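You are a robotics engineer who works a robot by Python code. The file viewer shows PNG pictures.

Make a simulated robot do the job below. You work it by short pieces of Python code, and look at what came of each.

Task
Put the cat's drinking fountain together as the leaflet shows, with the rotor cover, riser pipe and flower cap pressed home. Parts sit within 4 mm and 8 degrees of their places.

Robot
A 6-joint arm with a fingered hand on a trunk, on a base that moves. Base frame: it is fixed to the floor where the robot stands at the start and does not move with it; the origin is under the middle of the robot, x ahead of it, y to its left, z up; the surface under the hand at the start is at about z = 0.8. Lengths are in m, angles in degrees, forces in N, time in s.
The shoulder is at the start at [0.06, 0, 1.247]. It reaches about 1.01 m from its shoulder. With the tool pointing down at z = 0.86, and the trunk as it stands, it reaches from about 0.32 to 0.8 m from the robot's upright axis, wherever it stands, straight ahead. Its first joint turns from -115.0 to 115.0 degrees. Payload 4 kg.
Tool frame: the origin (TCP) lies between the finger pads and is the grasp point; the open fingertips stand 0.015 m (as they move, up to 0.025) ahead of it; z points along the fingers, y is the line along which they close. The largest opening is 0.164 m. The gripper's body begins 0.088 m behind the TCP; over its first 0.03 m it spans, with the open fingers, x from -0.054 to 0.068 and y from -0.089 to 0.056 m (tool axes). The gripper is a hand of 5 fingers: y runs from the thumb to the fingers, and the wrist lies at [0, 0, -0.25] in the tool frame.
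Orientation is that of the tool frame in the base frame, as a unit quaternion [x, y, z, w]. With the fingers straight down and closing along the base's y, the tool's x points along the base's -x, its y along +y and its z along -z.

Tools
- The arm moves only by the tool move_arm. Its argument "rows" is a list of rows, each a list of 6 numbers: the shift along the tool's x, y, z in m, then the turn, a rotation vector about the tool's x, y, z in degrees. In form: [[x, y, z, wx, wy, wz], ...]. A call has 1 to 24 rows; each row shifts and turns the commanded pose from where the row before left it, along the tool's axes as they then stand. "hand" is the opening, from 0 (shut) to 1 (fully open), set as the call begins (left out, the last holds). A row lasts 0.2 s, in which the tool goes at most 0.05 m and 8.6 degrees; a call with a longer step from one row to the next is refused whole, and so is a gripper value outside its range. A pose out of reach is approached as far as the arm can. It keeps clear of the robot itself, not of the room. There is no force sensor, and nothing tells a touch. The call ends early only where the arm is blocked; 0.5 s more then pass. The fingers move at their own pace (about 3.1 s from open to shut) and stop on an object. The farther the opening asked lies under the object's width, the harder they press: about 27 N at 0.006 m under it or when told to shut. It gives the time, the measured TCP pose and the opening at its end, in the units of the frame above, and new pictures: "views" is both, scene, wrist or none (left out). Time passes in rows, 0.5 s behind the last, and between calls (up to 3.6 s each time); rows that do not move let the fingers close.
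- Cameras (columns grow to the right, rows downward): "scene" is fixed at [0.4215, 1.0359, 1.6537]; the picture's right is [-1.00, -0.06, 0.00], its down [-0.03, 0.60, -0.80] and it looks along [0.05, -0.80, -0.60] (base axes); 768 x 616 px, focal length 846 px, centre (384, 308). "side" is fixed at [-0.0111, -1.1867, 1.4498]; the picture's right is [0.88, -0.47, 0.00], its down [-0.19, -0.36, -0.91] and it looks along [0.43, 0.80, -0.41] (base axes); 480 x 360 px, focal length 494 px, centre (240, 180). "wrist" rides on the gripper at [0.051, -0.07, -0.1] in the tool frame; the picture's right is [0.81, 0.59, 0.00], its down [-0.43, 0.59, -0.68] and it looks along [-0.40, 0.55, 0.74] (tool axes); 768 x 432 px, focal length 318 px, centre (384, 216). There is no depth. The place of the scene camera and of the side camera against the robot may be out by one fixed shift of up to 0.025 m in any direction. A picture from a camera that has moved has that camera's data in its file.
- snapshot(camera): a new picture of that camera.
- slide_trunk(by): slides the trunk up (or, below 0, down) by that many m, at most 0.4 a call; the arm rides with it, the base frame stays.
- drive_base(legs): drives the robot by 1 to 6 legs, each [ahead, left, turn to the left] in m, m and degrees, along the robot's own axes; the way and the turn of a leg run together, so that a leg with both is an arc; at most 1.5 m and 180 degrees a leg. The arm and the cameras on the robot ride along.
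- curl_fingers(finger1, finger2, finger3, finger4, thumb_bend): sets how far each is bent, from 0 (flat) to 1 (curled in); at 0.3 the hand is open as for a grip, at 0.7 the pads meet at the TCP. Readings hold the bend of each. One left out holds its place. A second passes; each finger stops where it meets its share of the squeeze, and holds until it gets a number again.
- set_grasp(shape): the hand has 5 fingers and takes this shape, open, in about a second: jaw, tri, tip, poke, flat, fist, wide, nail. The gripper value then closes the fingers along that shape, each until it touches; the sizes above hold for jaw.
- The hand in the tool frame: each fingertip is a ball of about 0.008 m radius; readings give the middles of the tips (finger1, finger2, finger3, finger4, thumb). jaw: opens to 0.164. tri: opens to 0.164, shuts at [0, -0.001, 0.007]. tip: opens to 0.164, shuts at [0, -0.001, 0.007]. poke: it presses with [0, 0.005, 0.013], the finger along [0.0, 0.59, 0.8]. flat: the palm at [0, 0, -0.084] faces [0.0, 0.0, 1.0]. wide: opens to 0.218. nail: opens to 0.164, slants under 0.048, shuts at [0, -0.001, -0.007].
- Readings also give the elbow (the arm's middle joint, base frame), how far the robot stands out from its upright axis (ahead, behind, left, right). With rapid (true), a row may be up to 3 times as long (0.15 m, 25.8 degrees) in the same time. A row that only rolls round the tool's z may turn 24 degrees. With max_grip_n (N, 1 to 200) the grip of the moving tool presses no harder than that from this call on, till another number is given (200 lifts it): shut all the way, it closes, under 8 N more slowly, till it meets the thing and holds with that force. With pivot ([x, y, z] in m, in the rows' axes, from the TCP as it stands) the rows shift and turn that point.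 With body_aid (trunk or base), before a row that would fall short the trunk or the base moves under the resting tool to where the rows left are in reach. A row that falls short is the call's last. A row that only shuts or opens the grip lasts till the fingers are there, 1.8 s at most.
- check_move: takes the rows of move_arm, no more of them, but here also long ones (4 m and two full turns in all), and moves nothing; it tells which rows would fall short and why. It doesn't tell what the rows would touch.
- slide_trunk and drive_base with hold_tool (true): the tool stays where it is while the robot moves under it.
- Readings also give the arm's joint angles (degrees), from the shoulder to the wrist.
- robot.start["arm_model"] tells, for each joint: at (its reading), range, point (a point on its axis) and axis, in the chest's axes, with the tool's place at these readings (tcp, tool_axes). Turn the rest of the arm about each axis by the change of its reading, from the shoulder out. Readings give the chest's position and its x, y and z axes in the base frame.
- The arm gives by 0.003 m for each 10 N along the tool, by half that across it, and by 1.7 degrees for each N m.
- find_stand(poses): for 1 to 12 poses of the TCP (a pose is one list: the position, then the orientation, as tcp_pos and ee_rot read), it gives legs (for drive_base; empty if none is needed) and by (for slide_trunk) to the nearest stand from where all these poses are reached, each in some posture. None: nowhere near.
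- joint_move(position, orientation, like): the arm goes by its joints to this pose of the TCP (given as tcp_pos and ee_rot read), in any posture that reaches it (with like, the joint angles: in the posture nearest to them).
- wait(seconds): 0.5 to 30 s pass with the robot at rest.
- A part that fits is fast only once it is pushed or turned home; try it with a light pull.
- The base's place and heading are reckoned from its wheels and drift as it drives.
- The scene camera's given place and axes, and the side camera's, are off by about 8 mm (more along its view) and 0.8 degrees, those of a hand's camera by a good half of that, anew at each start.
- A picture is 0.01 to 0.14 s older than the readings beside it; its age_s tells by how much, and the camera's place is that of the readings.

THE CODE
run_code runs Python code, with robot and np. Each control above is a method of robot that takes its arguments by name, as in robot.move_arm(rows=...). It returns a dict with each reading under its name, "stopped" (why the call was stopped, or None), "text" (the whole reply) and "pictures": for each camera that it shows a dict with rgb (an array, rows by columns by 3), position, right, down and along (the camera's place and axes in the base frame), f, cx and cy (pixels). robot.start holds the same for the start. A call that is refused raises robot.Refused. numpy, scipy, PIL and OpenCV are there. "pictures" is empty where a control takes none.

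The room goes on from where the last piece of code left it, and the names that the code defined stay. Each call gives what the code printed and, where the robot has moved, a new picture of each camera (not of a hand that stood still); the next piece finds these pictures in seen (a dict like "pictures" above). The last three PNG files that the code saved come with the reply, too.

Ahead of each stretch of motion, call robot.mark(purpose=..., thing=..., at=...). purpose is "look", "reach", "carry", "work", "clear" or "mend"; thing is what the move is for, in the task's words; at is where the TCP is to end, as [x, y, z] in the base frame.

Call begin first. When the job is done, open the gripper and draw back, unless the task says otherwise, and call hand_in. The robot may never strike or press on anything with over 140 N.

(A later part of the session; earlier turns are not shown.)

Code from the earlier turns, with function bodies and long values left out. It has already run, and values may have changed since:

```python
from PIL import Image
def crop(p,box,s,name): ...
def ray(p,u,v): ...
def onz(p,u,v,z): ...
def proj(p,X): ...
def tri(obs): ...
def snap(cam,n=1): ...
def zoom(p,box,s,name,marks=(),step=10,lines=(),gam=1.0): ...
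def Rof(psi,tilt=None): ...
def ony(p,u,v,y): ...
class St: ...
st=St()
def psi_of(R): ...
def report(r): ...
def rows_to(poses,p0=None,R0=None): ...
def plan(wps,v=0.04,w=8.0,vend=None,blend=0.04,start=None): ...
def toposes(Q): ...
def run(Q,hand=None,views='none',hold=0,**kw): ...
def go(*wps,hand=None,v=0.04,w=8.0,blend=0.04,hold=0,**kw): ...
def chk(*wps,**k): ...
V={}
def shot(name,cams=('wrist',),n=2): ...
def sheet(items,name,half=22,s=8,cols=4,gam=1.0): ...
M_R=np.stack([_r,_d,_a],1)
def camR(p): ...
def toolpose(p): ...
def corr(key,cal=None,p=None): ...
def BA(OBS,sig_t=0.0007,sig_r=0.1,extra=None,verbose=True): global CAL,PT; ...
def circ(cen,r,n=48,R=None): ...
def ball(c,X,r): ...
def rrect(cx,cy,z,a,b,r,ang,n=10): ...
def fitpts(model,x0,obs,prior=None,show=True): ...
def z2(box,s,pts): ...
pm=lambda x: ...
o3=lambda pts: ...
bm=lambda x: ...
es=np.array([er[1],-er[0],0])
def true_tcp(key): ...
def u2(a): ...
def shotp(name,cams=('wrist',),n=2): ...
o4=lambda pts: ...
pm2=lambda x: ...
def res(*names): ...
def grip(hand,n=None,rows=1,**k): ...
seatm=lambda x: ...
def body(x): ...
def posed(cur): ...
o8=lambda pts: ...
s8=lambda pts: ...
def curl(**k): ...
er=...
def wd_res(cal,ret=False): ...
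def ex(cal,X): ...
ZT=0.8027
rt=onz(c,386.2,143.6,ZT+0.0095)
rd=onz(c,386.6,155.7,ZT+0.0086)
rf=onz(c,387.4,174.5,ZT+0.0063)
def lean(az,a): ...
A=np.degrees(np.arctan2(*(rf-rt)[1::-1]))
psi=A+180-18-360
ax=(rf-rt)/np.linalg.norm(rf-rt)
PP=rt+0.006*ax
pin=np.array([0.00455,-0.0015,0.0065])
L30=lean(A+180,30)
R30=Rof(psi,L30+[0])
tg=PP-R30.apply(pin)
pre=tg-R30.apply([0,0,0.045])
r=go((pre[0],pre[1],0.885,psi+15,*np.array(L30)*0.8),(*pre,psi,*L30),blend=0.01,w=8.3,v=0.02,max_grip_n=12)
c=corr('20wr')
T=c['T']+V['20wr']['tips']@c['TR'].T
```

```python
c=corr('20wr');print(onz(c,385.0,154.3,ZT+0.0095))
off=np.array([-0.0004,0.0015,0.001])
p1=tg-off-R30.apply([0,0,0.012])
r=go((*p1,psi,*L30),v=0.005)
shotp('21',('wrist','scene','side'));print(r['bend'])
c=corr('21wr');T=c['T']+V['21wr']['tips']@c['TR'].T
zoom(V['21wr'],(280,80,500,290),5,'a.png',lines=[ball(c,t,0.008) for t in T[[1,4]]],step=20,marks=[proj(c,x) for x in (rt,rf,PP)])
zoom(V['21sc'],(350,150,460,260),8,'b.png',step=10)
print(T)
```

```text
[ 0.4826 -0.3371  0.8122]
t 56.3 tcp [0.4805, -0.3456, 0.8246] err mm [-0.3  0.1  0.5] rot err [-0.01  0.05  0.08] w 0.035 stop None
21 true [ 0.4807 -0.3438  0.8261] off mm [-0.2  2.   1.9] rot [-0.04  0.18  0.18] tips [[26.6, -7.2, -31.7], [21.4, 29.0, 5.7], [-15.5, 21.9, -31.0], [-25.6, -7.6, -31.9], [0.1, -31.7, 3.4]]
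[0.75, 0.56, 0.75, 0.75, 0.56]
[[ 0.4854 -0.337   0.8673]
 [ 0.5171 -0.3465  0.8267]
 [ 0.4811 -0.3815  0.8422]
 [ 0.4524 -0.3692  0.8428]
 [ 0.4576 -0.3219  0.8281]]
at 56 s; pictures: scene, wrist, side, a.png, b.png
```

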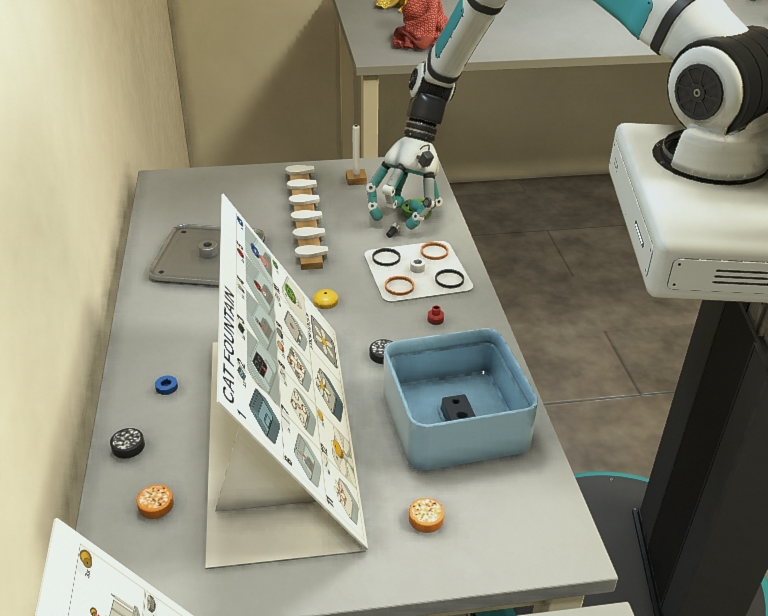

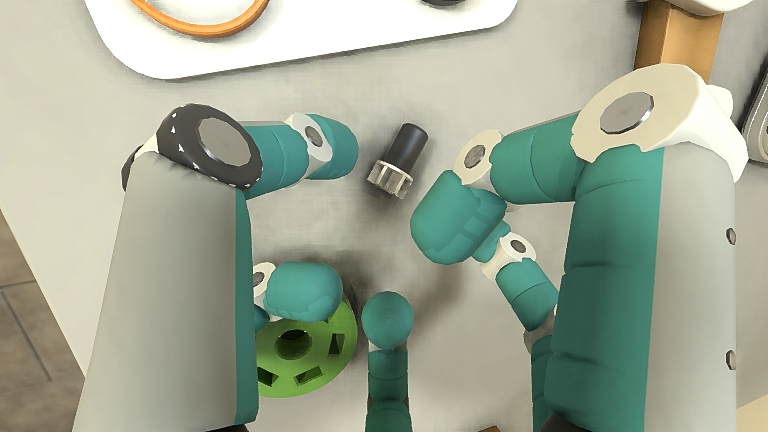

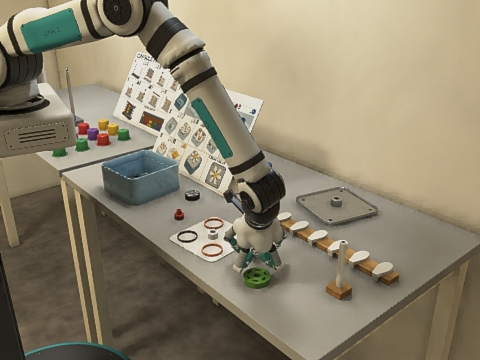

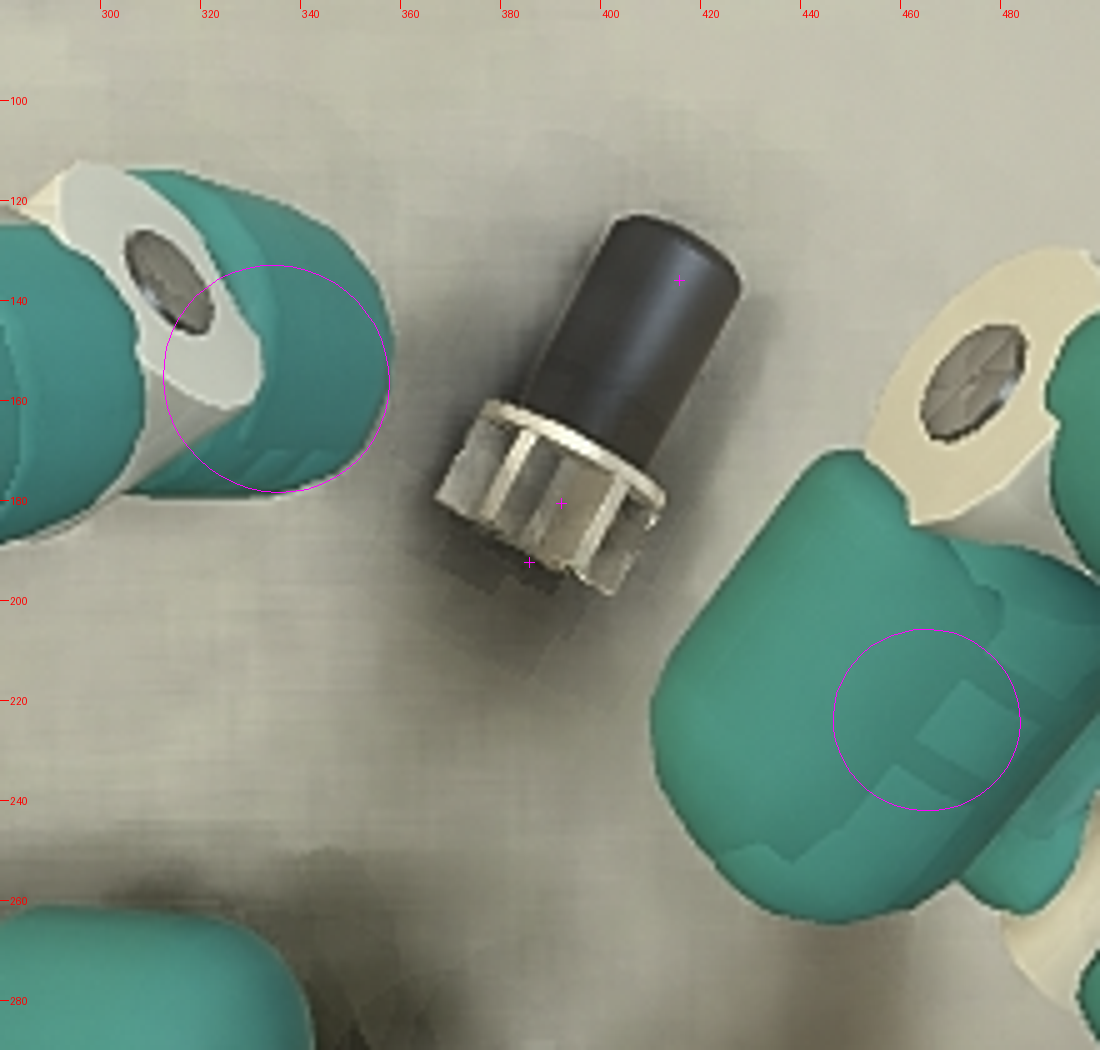

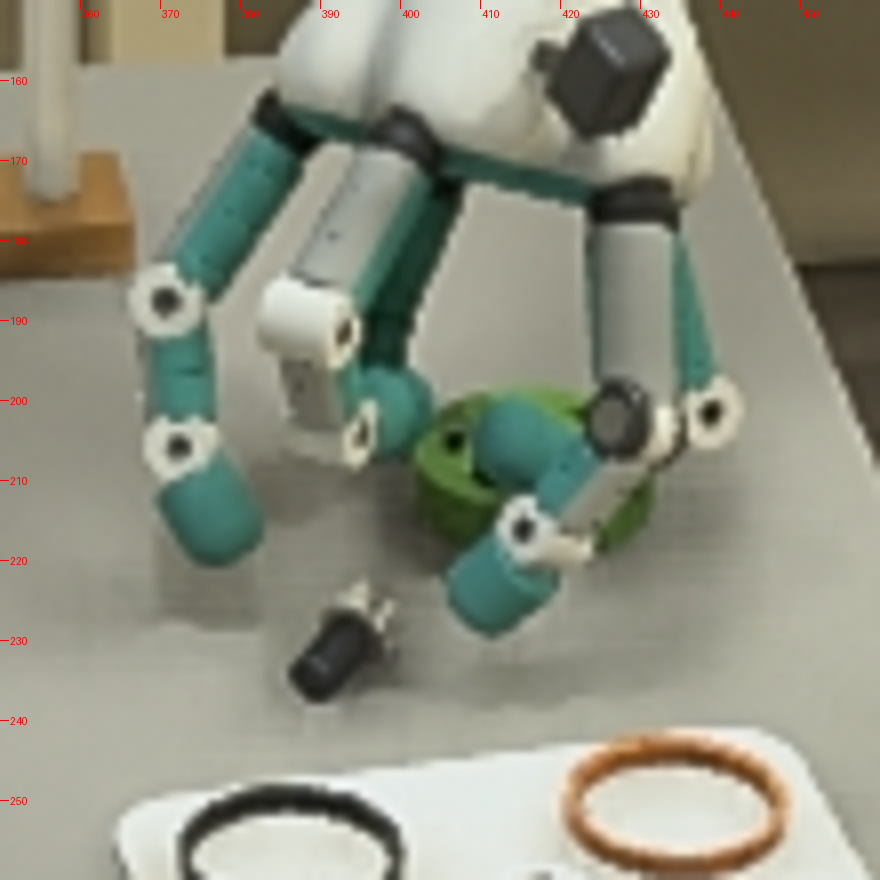

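```python
c=corr('21wr');X=onz(c,390.3,178.5,ZT+0.0092);print(X,PP)
pin=np.array([0.00455,-0.0015,0.0055])
d=X-(c['T']+c['TR']@pin);d[2]+=0.0008;print(d)
r=go((*(st.p+d),psi,*L30),v=0.006)
r=curl(finger2=0.635,thumb_bend=0.635)
shotp('22',('wrist','scene'));print(r['bend'])
c=corr('22wr');T=c['T']+V['22wr']['tips']@c['TR'].T
zoom(V['22wr'],(300,110,480,270),6,'a.png',lines=[ball(c,t,0.008) for t in T[[1,4]]],step=10,marks=[proj(c,c['T']+c['TR']@pin)])
zoom(V['22sc'],(360,180,440,250),12,'b.png',step=10)
print(T)
```

```text
[ 0.4849 -0.3311  0.8119] [ 0.486  -0.3321  0.8115]
[ 0.0014  0.0064 -0.011 ]
t 57.6 tcp [0.4806, -0.3379, 0.814] err mm [-1.6  1.5  0.8] rot err [0.09 0.1  0.11] w 0.035 stop None
t 58.8 tcp [0.4806, -0.3377, 0.8143] err mm [-1.6  1.7  1.1] rot err [-0.06  0.16  0.1 ] w 0.03 stop None
tips [[26.6, -7.2, -31.7], [15.1, 20.0, 7.8], [-15.5, 21.9, -31.0], [-25.6, -7.6, -31.9], [0.7, -17.5, 3.6]] [0.75, 0.62, 0.75, 0.75, 0.63]
22 true [ 0.4833 -0.3393  0.8149] off mm [1.1 0.1 1.7] rot [0.05 0.11 0.07] tips [[26.6, -7.2, -31.7], [15.1, 20.0, 7.8], [-15.5, 21.9, -31.0], [-25.6, -7.6, -31.9], [0.7, -17.5, 3.6]]
[0.75, 0.62, 0.75, 0.75, 0.63]
[[ 0.4879 -0.3326  0.8561]
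 [ 0.5094 -0.3392  0.8122]
 [ 0.4836 -0.377   0.8309]
 [ 0.4549 -0.3647  0.8315]
 [ 0.4713 -0.326   0.8148]]
at 59 s; pictures: scene, wrist, side, a.png, b.png
```

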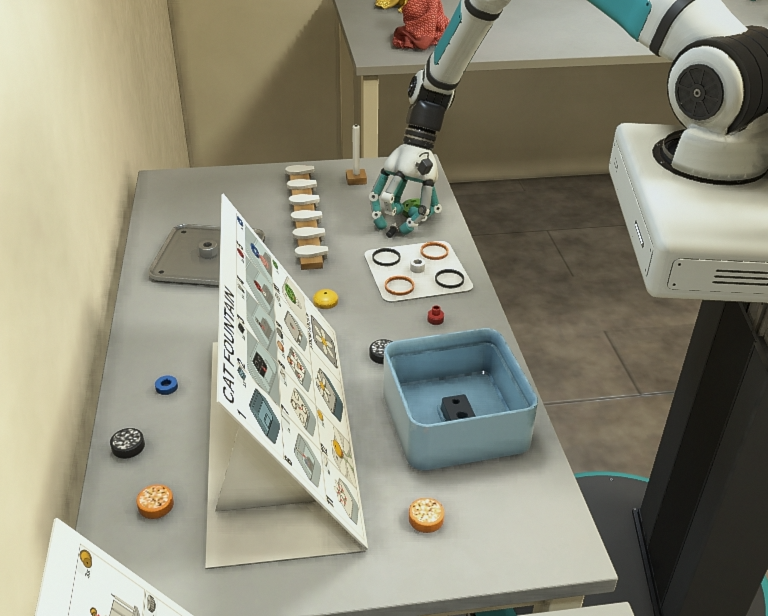

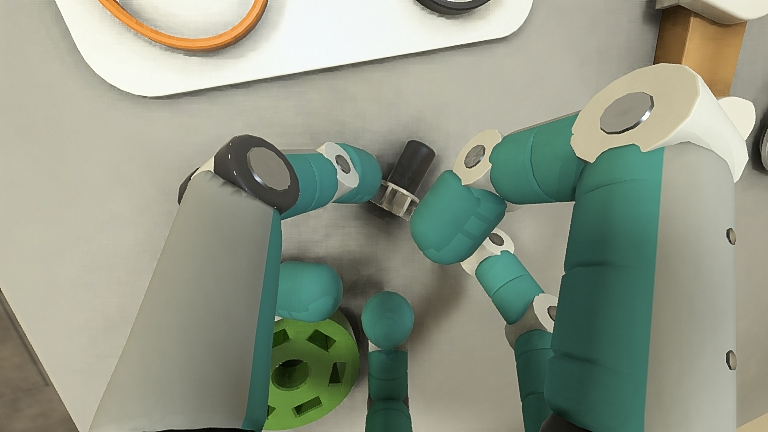

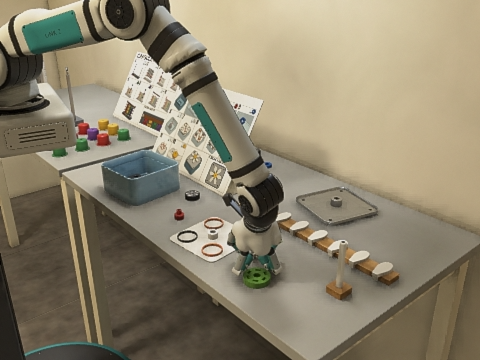

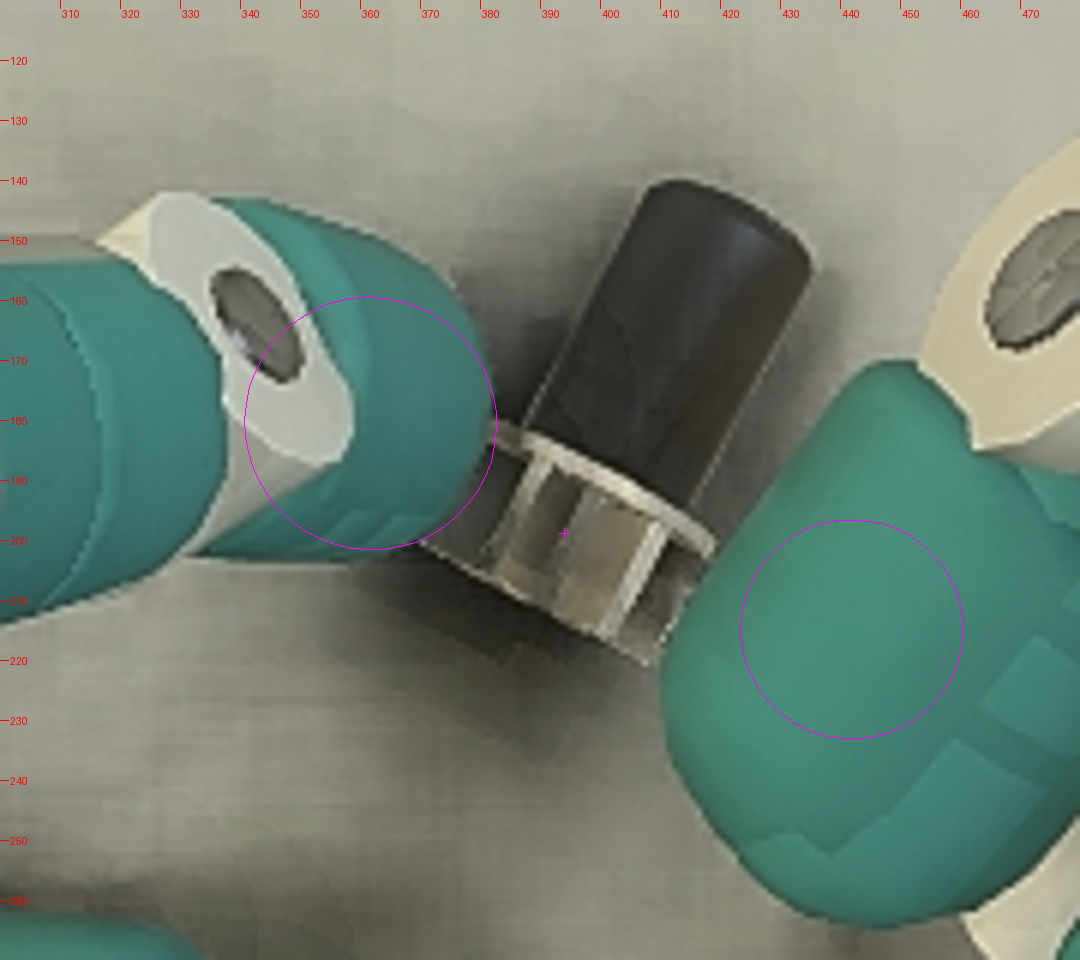

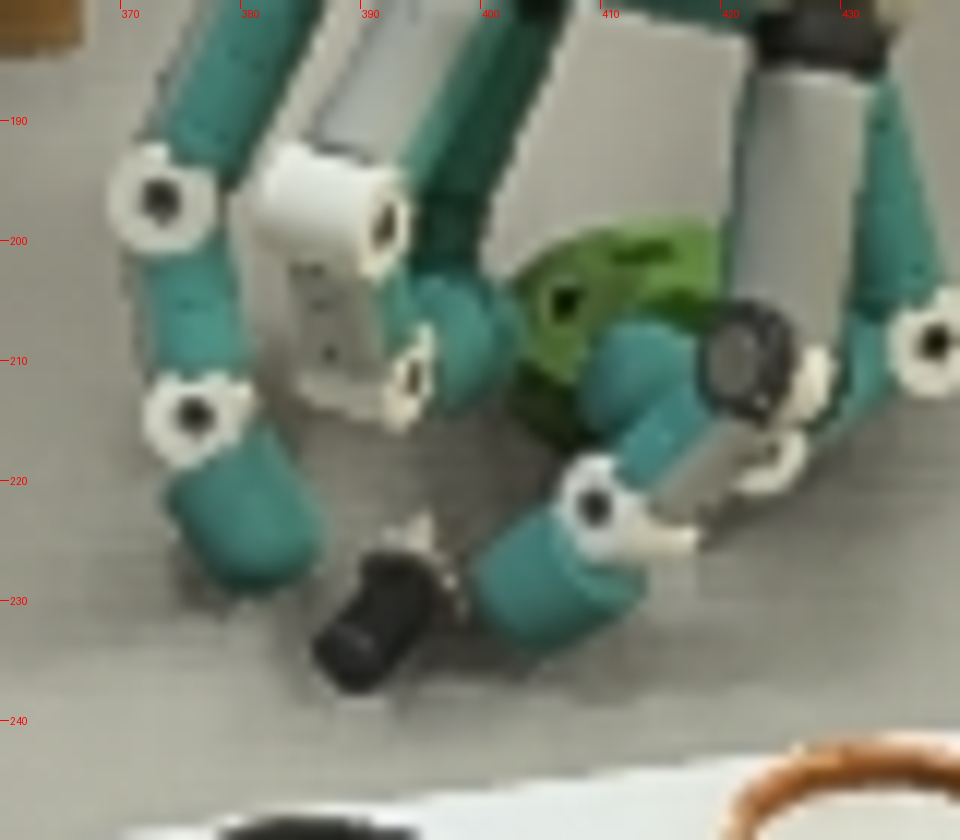

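```python
r=curl(finger2=0.665)
r=curl(finger2=0.73,thumb_bend=0.73)
shotp('23',('wrist','scene'));print(r['bend'])
c=corr('23wr');T=c['T']+V['23wr']['tips']@c['TR'].T
zoom(V['23wr'],(300,110,480,270),6,'a.png',lines=[ball(c,t,0.008) for t in T[[1,4]]],step=10,marks=[proj(c,c['T']+c['TR']@pin)])
zoom(V['23sc'],(360,180,440,250),12,'b.png',step=10)
print(T)
```

```text
t 59.7 tcp [0.4806, -0.3377, 0.8143] err mm [-1.6  1.7  1.1] rot err [-0.06  0.16  0.1 ] w 0.03 stop None
tips [[26.6, -7.2, -31.7], [10.6, 12.6, 7.2], [-15.5, 21.9, -31.0], [-25.6, -7.6, -31.9], [0.7, -17.5, 3.6]] [0.75, 0.66, 0.75, 0.75, 0.63]
t 61.0 tcp [0.4794, -0.3381, 0.8152] err mm [-2.8  1.3  2. ] rot err [0.09 0.1  0.11] w 0.0323 stop None
tips [[26.6, -7.2, -31.7], [9.3, 13.4, 9.0], [-15.5, 21.9, -31.0], [-25.6, -7.6, -31.9], [0.0, -9.8, 8.2]] [0.75, 0.65, 0.75, 0.75, 0.7]
23 true [ 0.4807 -0.3388  0.8168] off mm [-1.5  0.5  3.6] rot [0.04 0.09 0.11] tips [[26.6, -7.2, -31.7], [9.3, 13.4, 9.0], [-15.5, 21.9, -31.0], [-25.6, -7.6, -31.9], [0.0, -9.8, 8.2]]
[0.75, 0.65, 0.75, 0.75, 0.7]
[[ 0.4854 -0.3322  0.858 ]
 [ 0.4985 -0.3376  0.8113]
 [ 0.4811 -0.3766  0.8329]
 [ 0.4524 -0.3643  0.8334]
 [ 0.4751 -0.3288  0.8112]]
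at 61 s; pictures: scene, wrist, side, a.png, b.png
```

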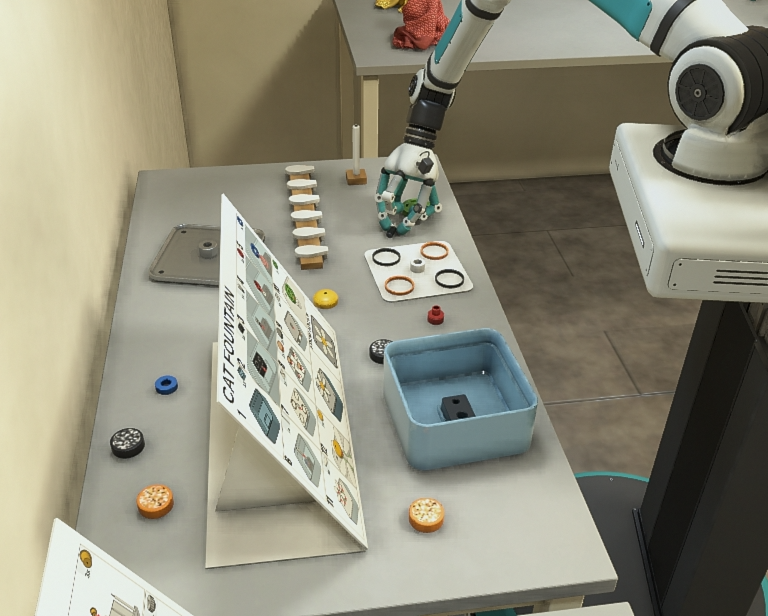

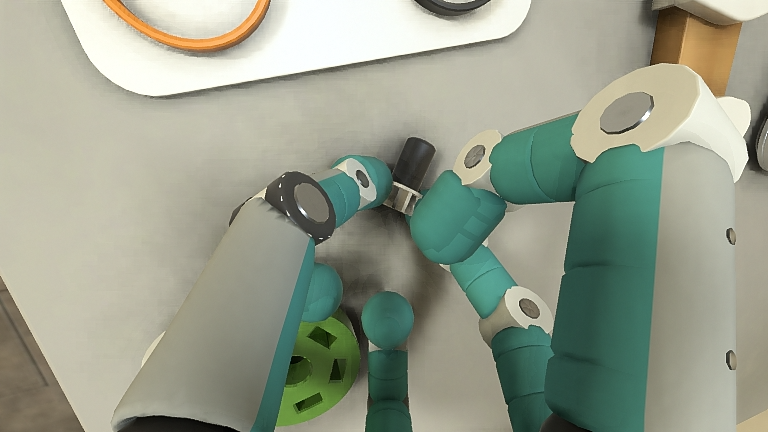

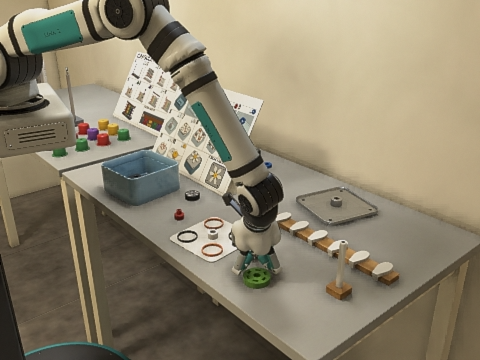

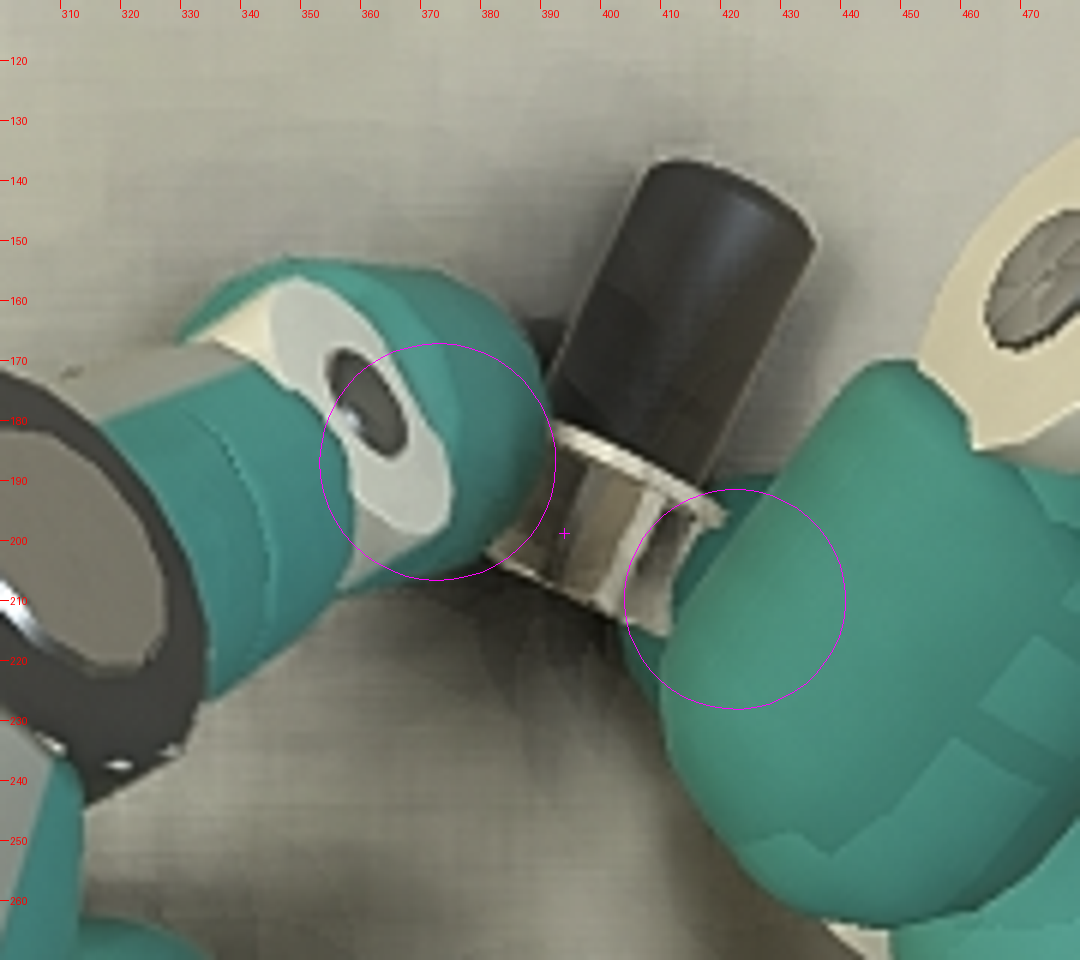

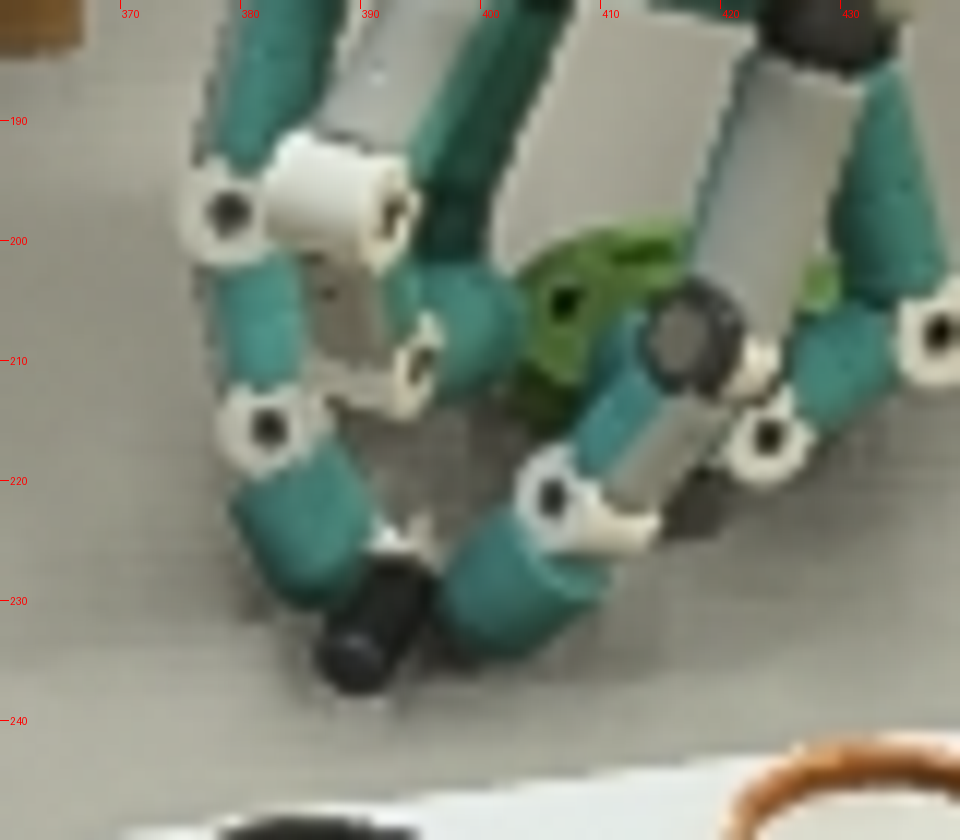

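```python
pin=np.array([0.0047,0.0018,0.0086])
def tcp_for(P,psi,tl): return np.array(P)-Rof(psi,list(tl)+[0]).apply(pin)
P0=st.p+R30.apply(pin)
L47=lean(A,47)
wp=[(*tcp_for(P0+[0,0,0.02],psi,L30),psi,*L30)]
for f in (0.33,0.66,1.0):
    tl=np.array(L30)+(np.array(L47)-L30)*f
    Pf=P0+(np.array([0.545,-0.37,0])-[P0[0],P0[1],0])*f;Pf[2]=ZT+0.042
    wp.append((*tcp_for(Pf,psi,tl),psi,*tl))
chk(*wp)
r=go(wp[0],v=0.008)
shotp('24',('wrist','scene'))
zoom(V['24wr'],(300,110,480,270),6,'a.png',step=10)
zoom(V['24sc'],(360,170,440,250),12,'b.png',step=10)
```

```text
12 every row is in reach
fingertips at the last pose, as now bent (base frame): [[0.561, -0.326, 0.855], [0.556, -0.374, 0.844], [0.56, -0.364, 0.891], [0.532, -0.35, 0.892], [0.533, -0.364, 0.846]]
t 62.5 tcp [0.4815, -0.3388, 0.8335] err mm [-0.7  0.6  0.3] rot err [-0.06  0.16  0.1 ] w 0.0308 stop None
24 true [ 0.4828 -0.338   0.833 ] off mm [ 0.6  1.4 -0.1] rot [-0.06  0.1   0.17] tips [[26.6, -7.2, -31.7], [10.6, 18.7, 11.0], [-15.5, 21.9, -31.0], [-25.6, -7.6, -31.9], [0.2, -4.1, 6.1]]
at 63 s; pictures: scene, wrist, side, a.png, b.png
```

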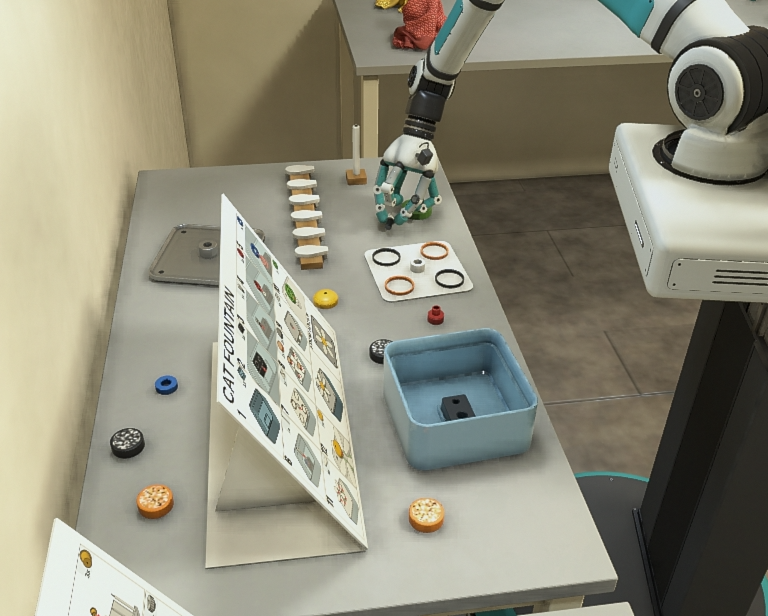

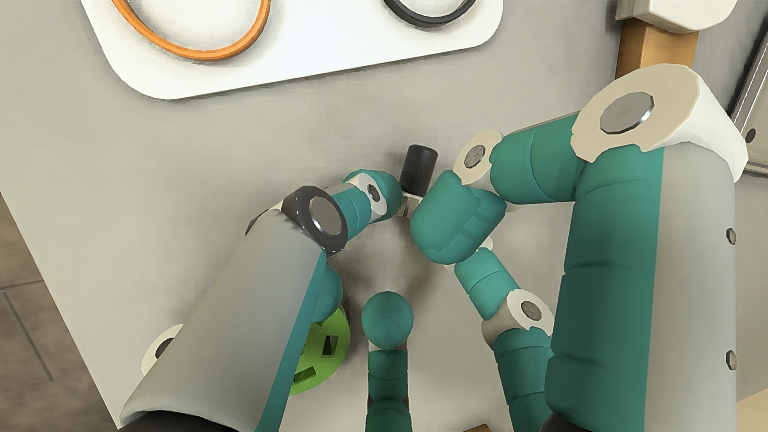

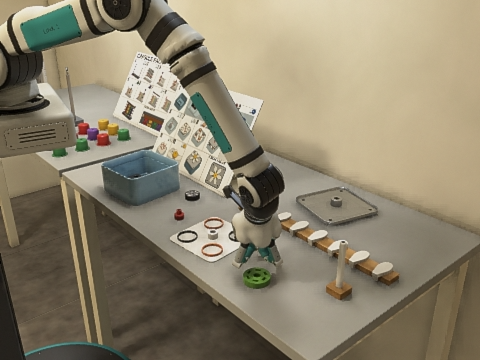

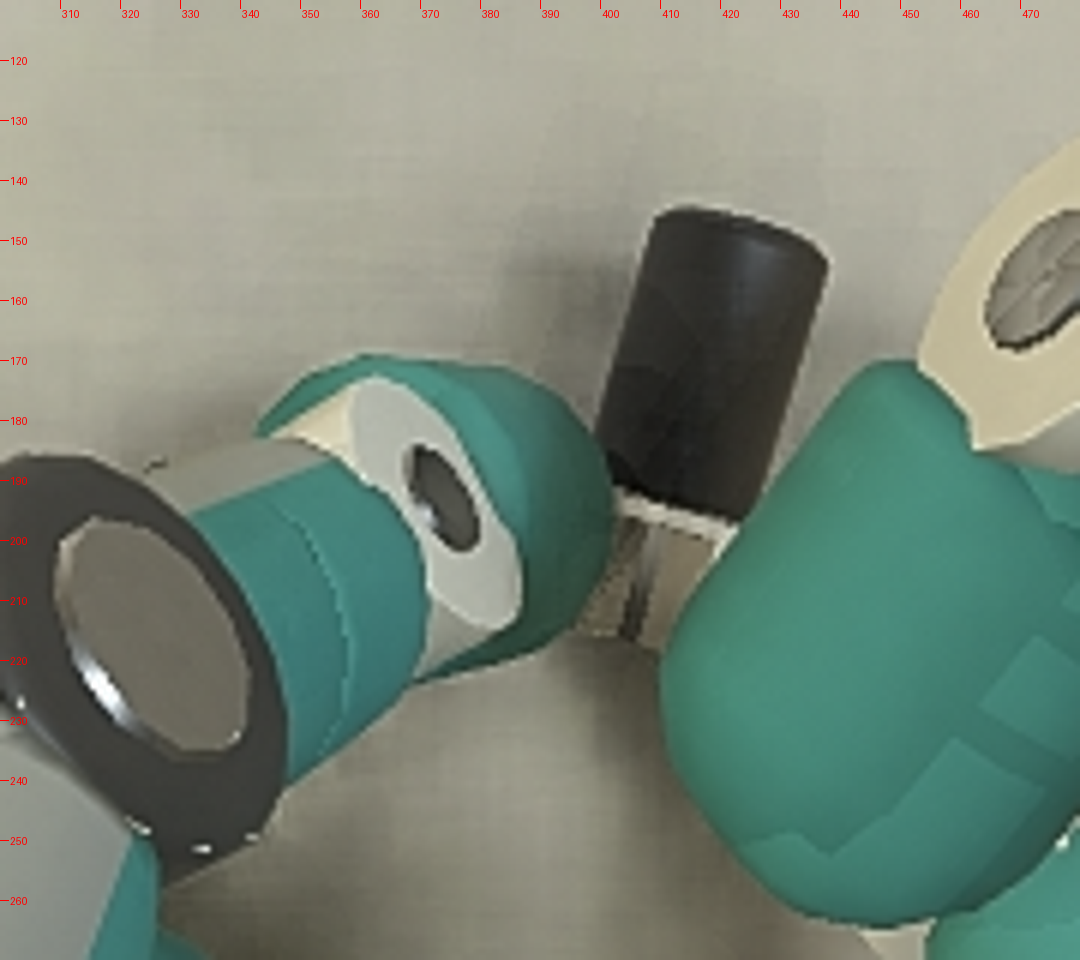

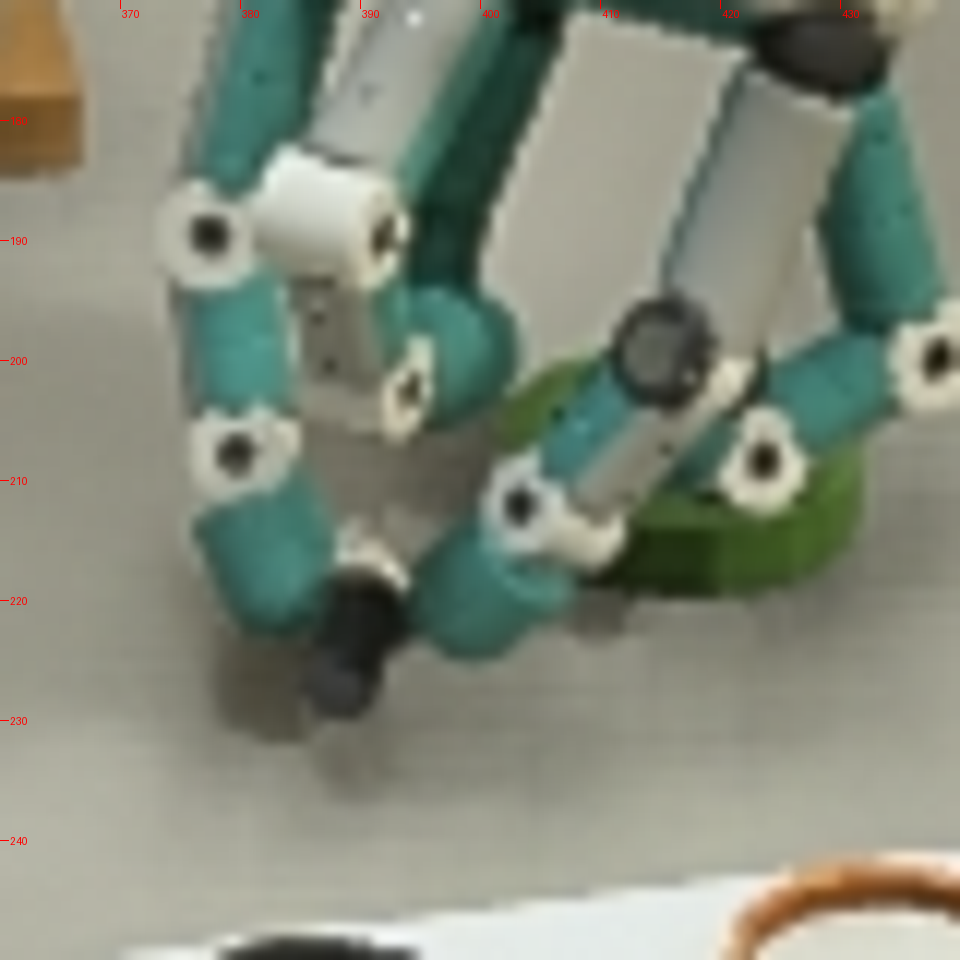

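```python
c=corr('24wr')
f_,e1=tri([(c,423.2,151.5),(corr('sc'),388.6,226.8)]);d_,e2=tri([(c,410.3,198.8),(corr('sc'),390.5,220.3)])
print(f_,e1,d_,e2,np.linalg.norm(f_-d_))
tl_=lambda X:c['TR'].T@(X-c['T'])
print(tl_(f_),tl_(d_),(tl_(f_)-tl_(d_))/np.linalg.norm(f_-d_))
# second estimate: disc on the pinch line, foot 19.5 mm away along its ray
tips=V['24wr']['tips'];mid=(tips[1]+tips[4])/2
o,d=ray(c,410.3,198.8);o=tl_(o);d=c['TR'].T@d;k=(mid-o)@d;dd=o+k*d
o2,d2=ray(c,423.2,151.5);d2=c['TR'].T@d2
print('mid',mid,'disc',dd)
for kk in np.arange(-0.012,0.006,0.002):
    ff=o+(k+kk)*d2;cam=M_R.T@(ff-o)
    print(round(kk,3),ff,round(np.linalg.norm(ff-dd),4),(ff-dd)/np.linalg.norm(ff-dd),'foot px',round(0.0126*318/cam[2],1))
print('disc px',0.0126*318/(M_R.T@(dd-o))[2])
```

```text
[ 0.4974 -0.3119  0.8254] [array([-0.6, -0.2]), array([-0.1, -0.1])] [ 0.4947 -0.3323  0.827 ] [array([0.6, 0.2]), array([0.1, 0.1])] 0.020629351400317877
[ 0.0217 -0.0045  0.0215] [0.0081 0.0062 0.0103] [ 0.6608 -0.5194  0.5418]
mid [0.0054 0.0073 0.0086] disc [0.0079 0.0061 0.0105]
-0.012 [ 0.0244 -0.01    0.0115] 0.023 [ 0.7142 -0.6986  0.0429] foot px 32.8
-0.01 [ 0.024  -0.0091  0.0132] 0.0222 [ 0.7224 -0.6809  0.1208] foot px 32.3
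-0.008 [ 0.0235 -0.0081  0.0149] 0.0215 [ 0.7259 -0.6571  0.2034] foot px 31.8
-0.006 [ 0.0231 -0.0071  0.0166] 0.021 [ 0.7238 -0.6266  0.289 ] foot px 31.3
-0.004 [ 0.0227 -0.0061  0.0182] 0.0207 [ 0.7152 -0.5894  0.3756] foot px 30.9
-0.002 [ 0.0223 -0.0052  0.0199] 0.0205 [ 0.6999 -0.5458  0.4607] foot px 30.4
0.0 [ 0.0219 -0.0042  0.0216] 0.0206 [ 0.6779 -0.497   0.5418] foot px 30.0
0.002 [ 0.0215 -0.0032  0.0233] 0.0208 [ 0.6499 -0.4442  0.6167] foot px 29.5
0.004 [ 0.021  -0.0022  0.025 ] 0.0213 [ 0.6171 -0.3893  0.6839] foot px 29.1
disc px 29.323437230463913
at 63 s; pictures: none, as the robot has not moved
```

```python
c=corr('24wr');kn={}
for n,uv in dict(pip=(627,113),dip=(474,157)).items():
    o,d=ray(c,*uv);o=tl_(o);d=c['TR'].T@d
    x=o+d*(0.0095-o@es)/(d@es);kn[n]=x-0.0095*es;print(n,x@er,x[2])
ft=tl_(f_);axr=(tl_(f_)-tl_(d_))/np.linalg.norm(f_-d_)
az_l=180+psi-np.degrees(np.arctan2(axr[1],axr[0]))
for th in (44,47,50,53):
    R=Rof(psi,lean(az_l,th)+[0]);rs=np.degrees(np.arccos(-R.apply(axr)[2]))
    low=R.apply(ft)[2]-0.0063*np.sin(np.radians(rs))
    print(th,az_l,round(rs,1),[round(R.apply(kn[k])[2]-0.0115-low,4) for k in kn])
th=47;L2=lean(az_l,th);R2=Rof(psi,L2+[0])
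pin=ft.copy()
F0=st.p+R30.apply(ft);wp=[]
for f in (0.25,0.5,0.75,1.0):
    tl=np.array(L30)+(np.array(L2)-L30)*f
    Pf=F0+(np.array([0.55,-0.375,0])-[F0[0],F0[1],0])*f;Pf[2]=ZT+0.022-0.008*f
    wp.append((*tcp_for(Pf,psi,tl),psi,*tl))
chk(*wp)
r=go(*wp,w=6,v=0.02,blend=0.005)
print(r['joint angles'])
shotp('25',('wrist','scene','side'))
zoom(V['25wr'],(300,110,480,270),6,'a.png',step=10)
zoom(V['25sc'],(310,160,420,250),10,'b.png',step=10)
zoom(V['25si'],(240,190,330,280),12,'c.png',step=10)
```

```text
pip 0.013019755628555561 -0.04852591237098781
dip 0.007155838612713088 -0.027877135280609686
44 85.33677120972459 13.2 [np.float64(0.0057), np.float64(0.0076)]
47 85.33677120972459 10.2 [np.float64(0.001), np.float64(0.0045)]
50 85.33677120972459 7.2 [np.float64(-0.0038), np.float64(0.0014)]
53 85.33677120972459 4.2 [np.float64(-0.0087), np.float64(-0.0018)]
11 every row is in reach
fingertips at the last pose, as now bent (base frame): [[0.552, -0.331, 0.849], [0.56, -0.383, 0.841], [0.547, -0.367, 0.886], [0.518, -0.356, 0.879], [0.536, -0.374, 0.84]]
t 66.7 tcp [0.5401, -0.3713, 0.8449] err mm [-0.2  0.7 -1. ] rot err [-0.04 -0.05  0.17] w 0.0302 stop None
[21.0, 62.7, 0.0, 94.1, -83.9, 44.8, 96.1]
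25 true [ 0.5386 -0.3707  0.8464] off mm [-1.7  1.3  0.5] rot [-0.05 -0.06  0.13] tips [[26.6, -7.2, -31.7], [9.9, 18.1, 11.6], [-15.5, 21.9, -31.0], [-25.6, -7.6, -31.9], [0.2, -2.8, 5.0]]
at 67 s; pictures: scene, wrist, side, a.png, b.png, c.png
```

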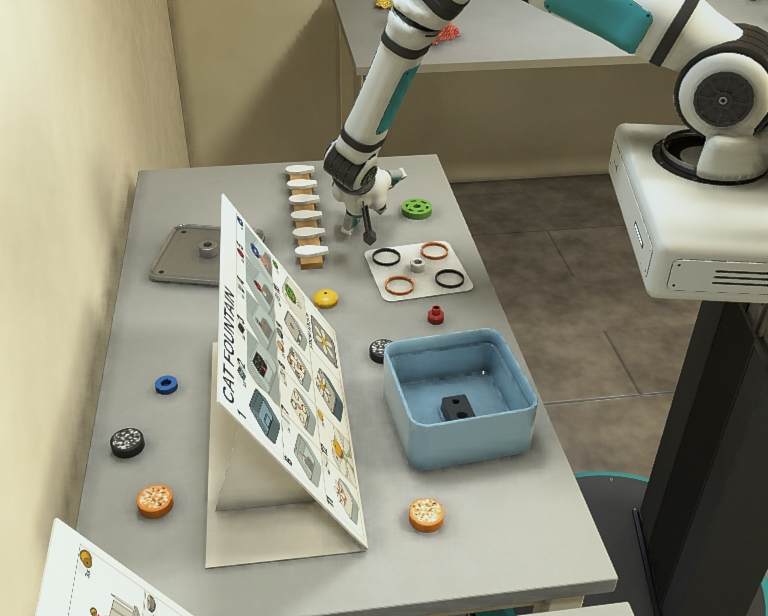

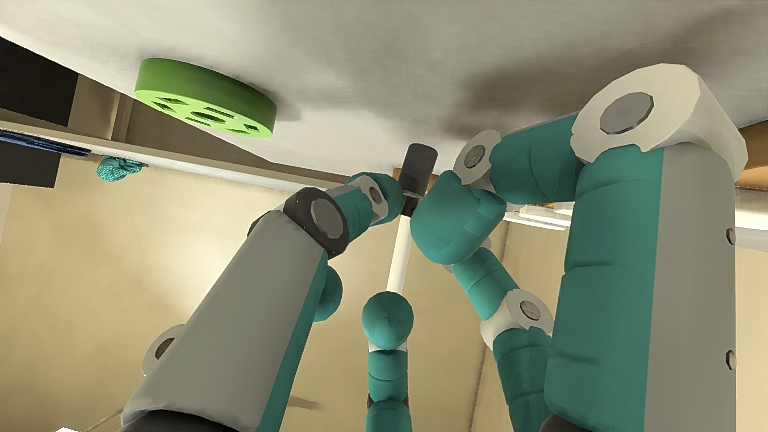

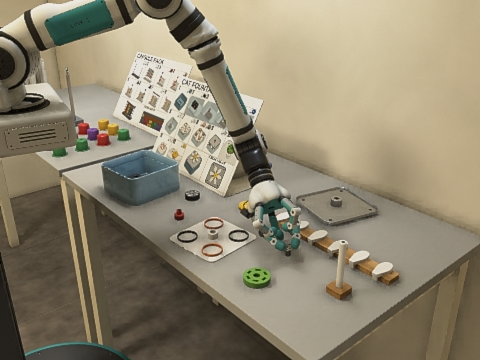

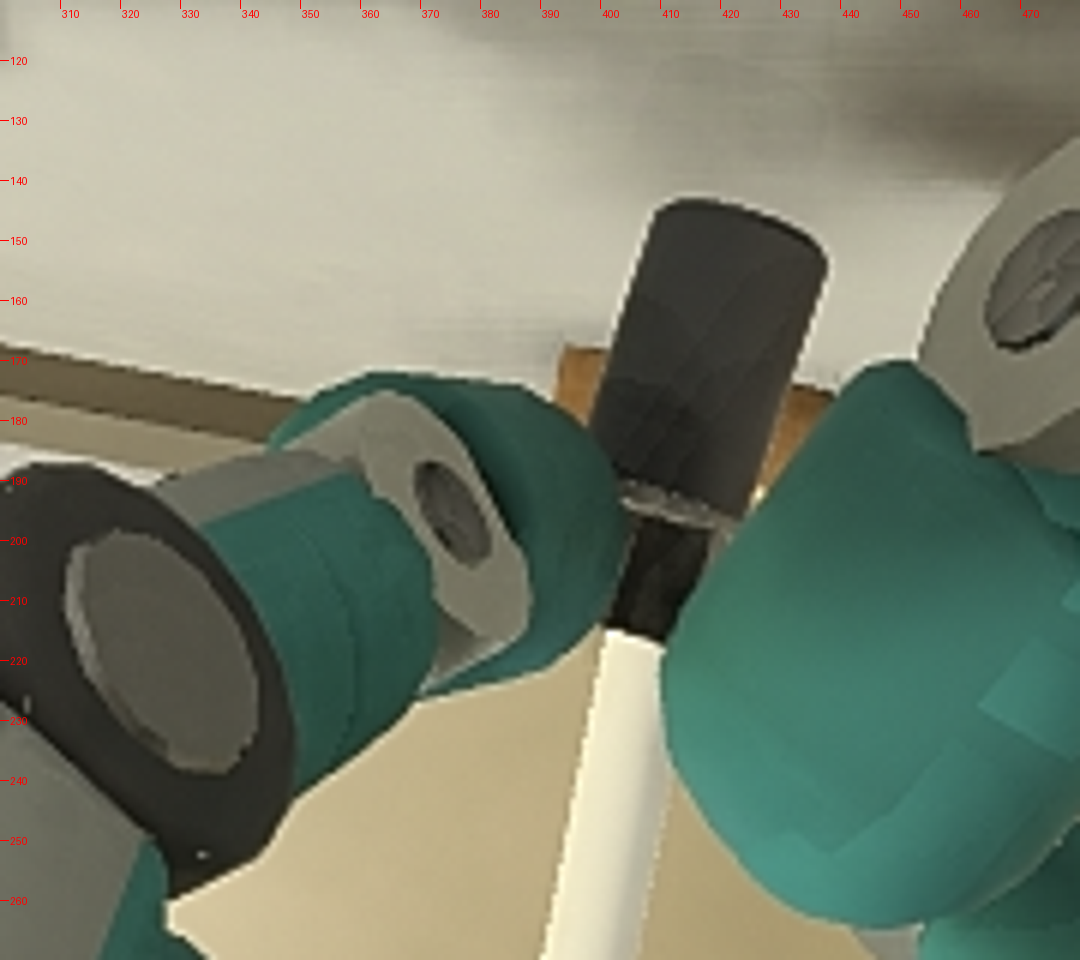

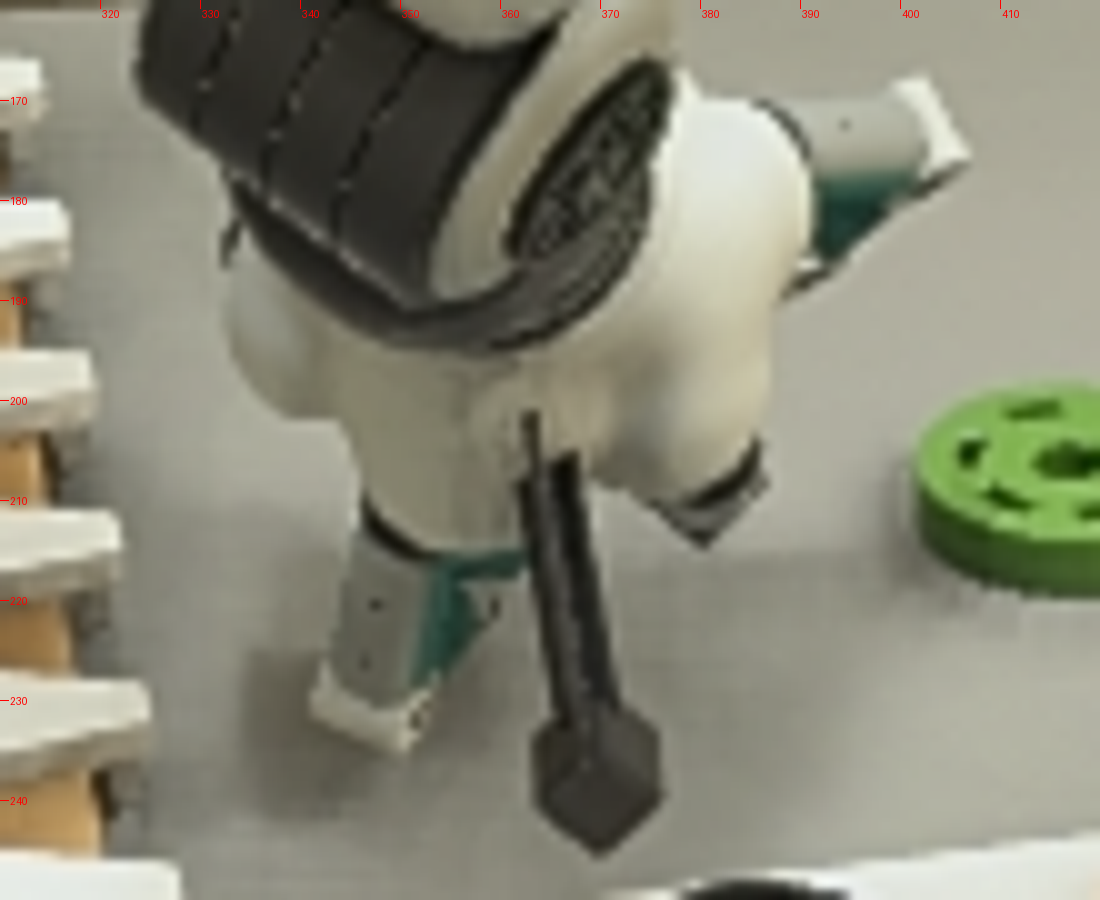

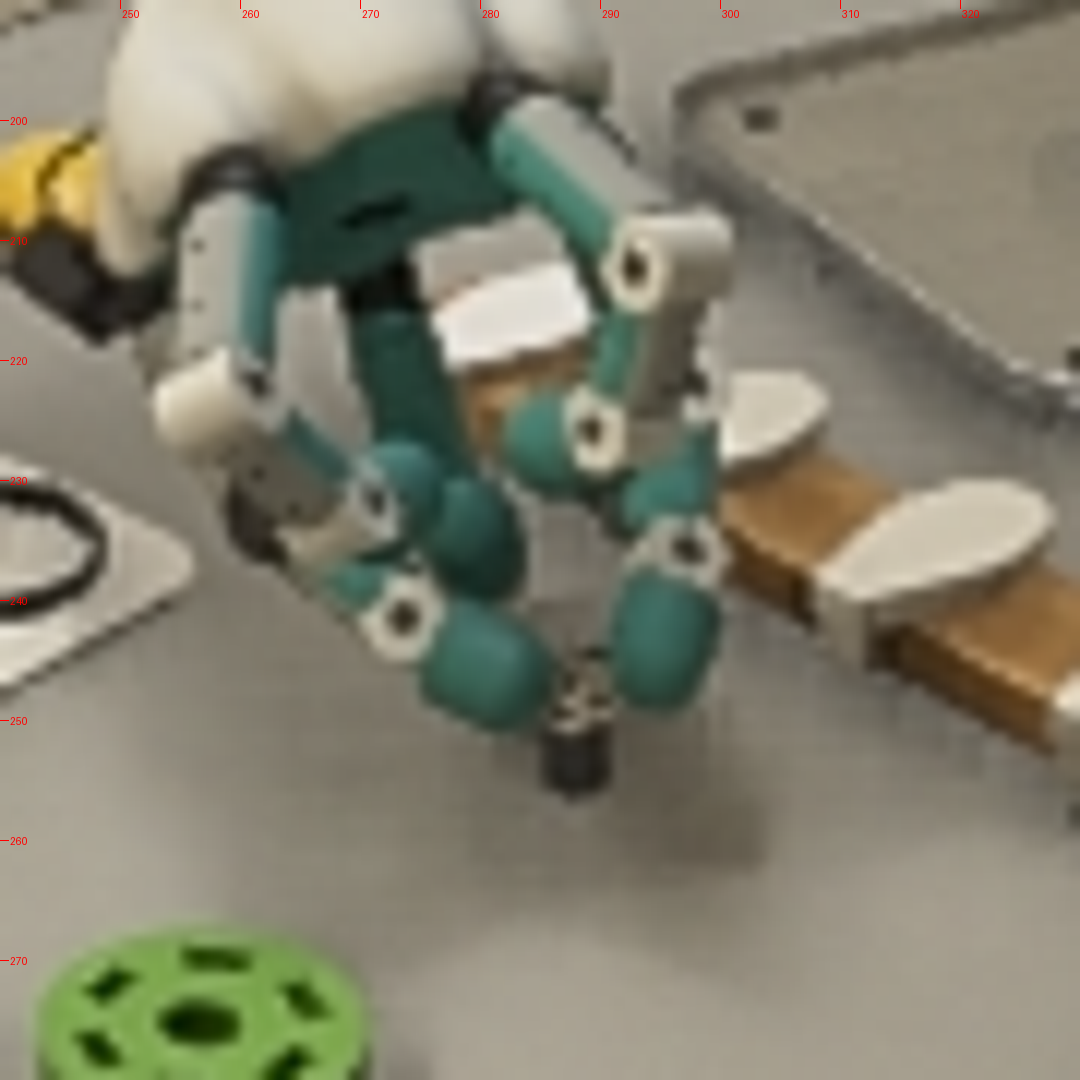

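```python
c=corr('25wr')
f2_,e1=tri([(c,423.2,150.5),(corr('si'),288.0,254.5)]);t2_,e2=tri([(c,405.5,215.5),(corr('si'),288.5,247.8)])
print(f2_,e1,t2_,e2,np.linalg.norm(f2_-t2_),(t2_-f2_)/np.linalg.norm(f2_-t2_))
print('pred foot',c['T']+c['TR']@ft,'axis',-c['TR']@axr,'knuckles',[c['T']+c['TR']@kn[k] for k in kn])
rot_c=[circ([0,0,0],0.0056),circ([0,0,0.0008],0.0063),circ([0,0,0.0195],0.0063),circ([0,0,0.0195],0.0087),circ([0,0,0.0295],0.0087)]
ims=[]
for tilt in (0,10,20):
    x=[*(c['T']+c['TR']@ft),0,tilt,-3]
    t_,R_=body(x);o,d=ray(c,423.2,150.3);x[:3]=o+d*((t_-o)@d)
    ims.append(zoom(V['25wr'],(385,130,450,225),7,None,lines=[proj(c,l) for l in posed(rot_c)(x)],gam=.6))
    ims.append(zoom(V['25si'],(280,240,297,262),30,None,lines=[proj(corr('si'),l) for l in posed(rot_c)(x)],gam=.6))
o=Image.new('RGB',(1530,1330))
for i,im in enumerate(ims):o.paste(im,((i//2)*510,(i%2)*665))
o.save('a.png')
```

```text
[ 0.5497 -0.3759  0.8169] [array([1.3, 1.7]), array([-0.3,  0.3])] [ 0.5468 -0.384   0.8431] [array([-2.6, -4.2]), array([ 0.5, -0.8])] 0.02756268347520993 [-0.1058 -0.2944  0.9498]
pred foot [ 0.5483 -0.3737  0.8172] axis [-0.0151 -0.1754  0.9844] knuckles [array([ 0.5707, -0.29  ,  0.8285]), array([ 0.5594, -0.3207,  0.8321])]
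at 67 s; pictures: a.png
```

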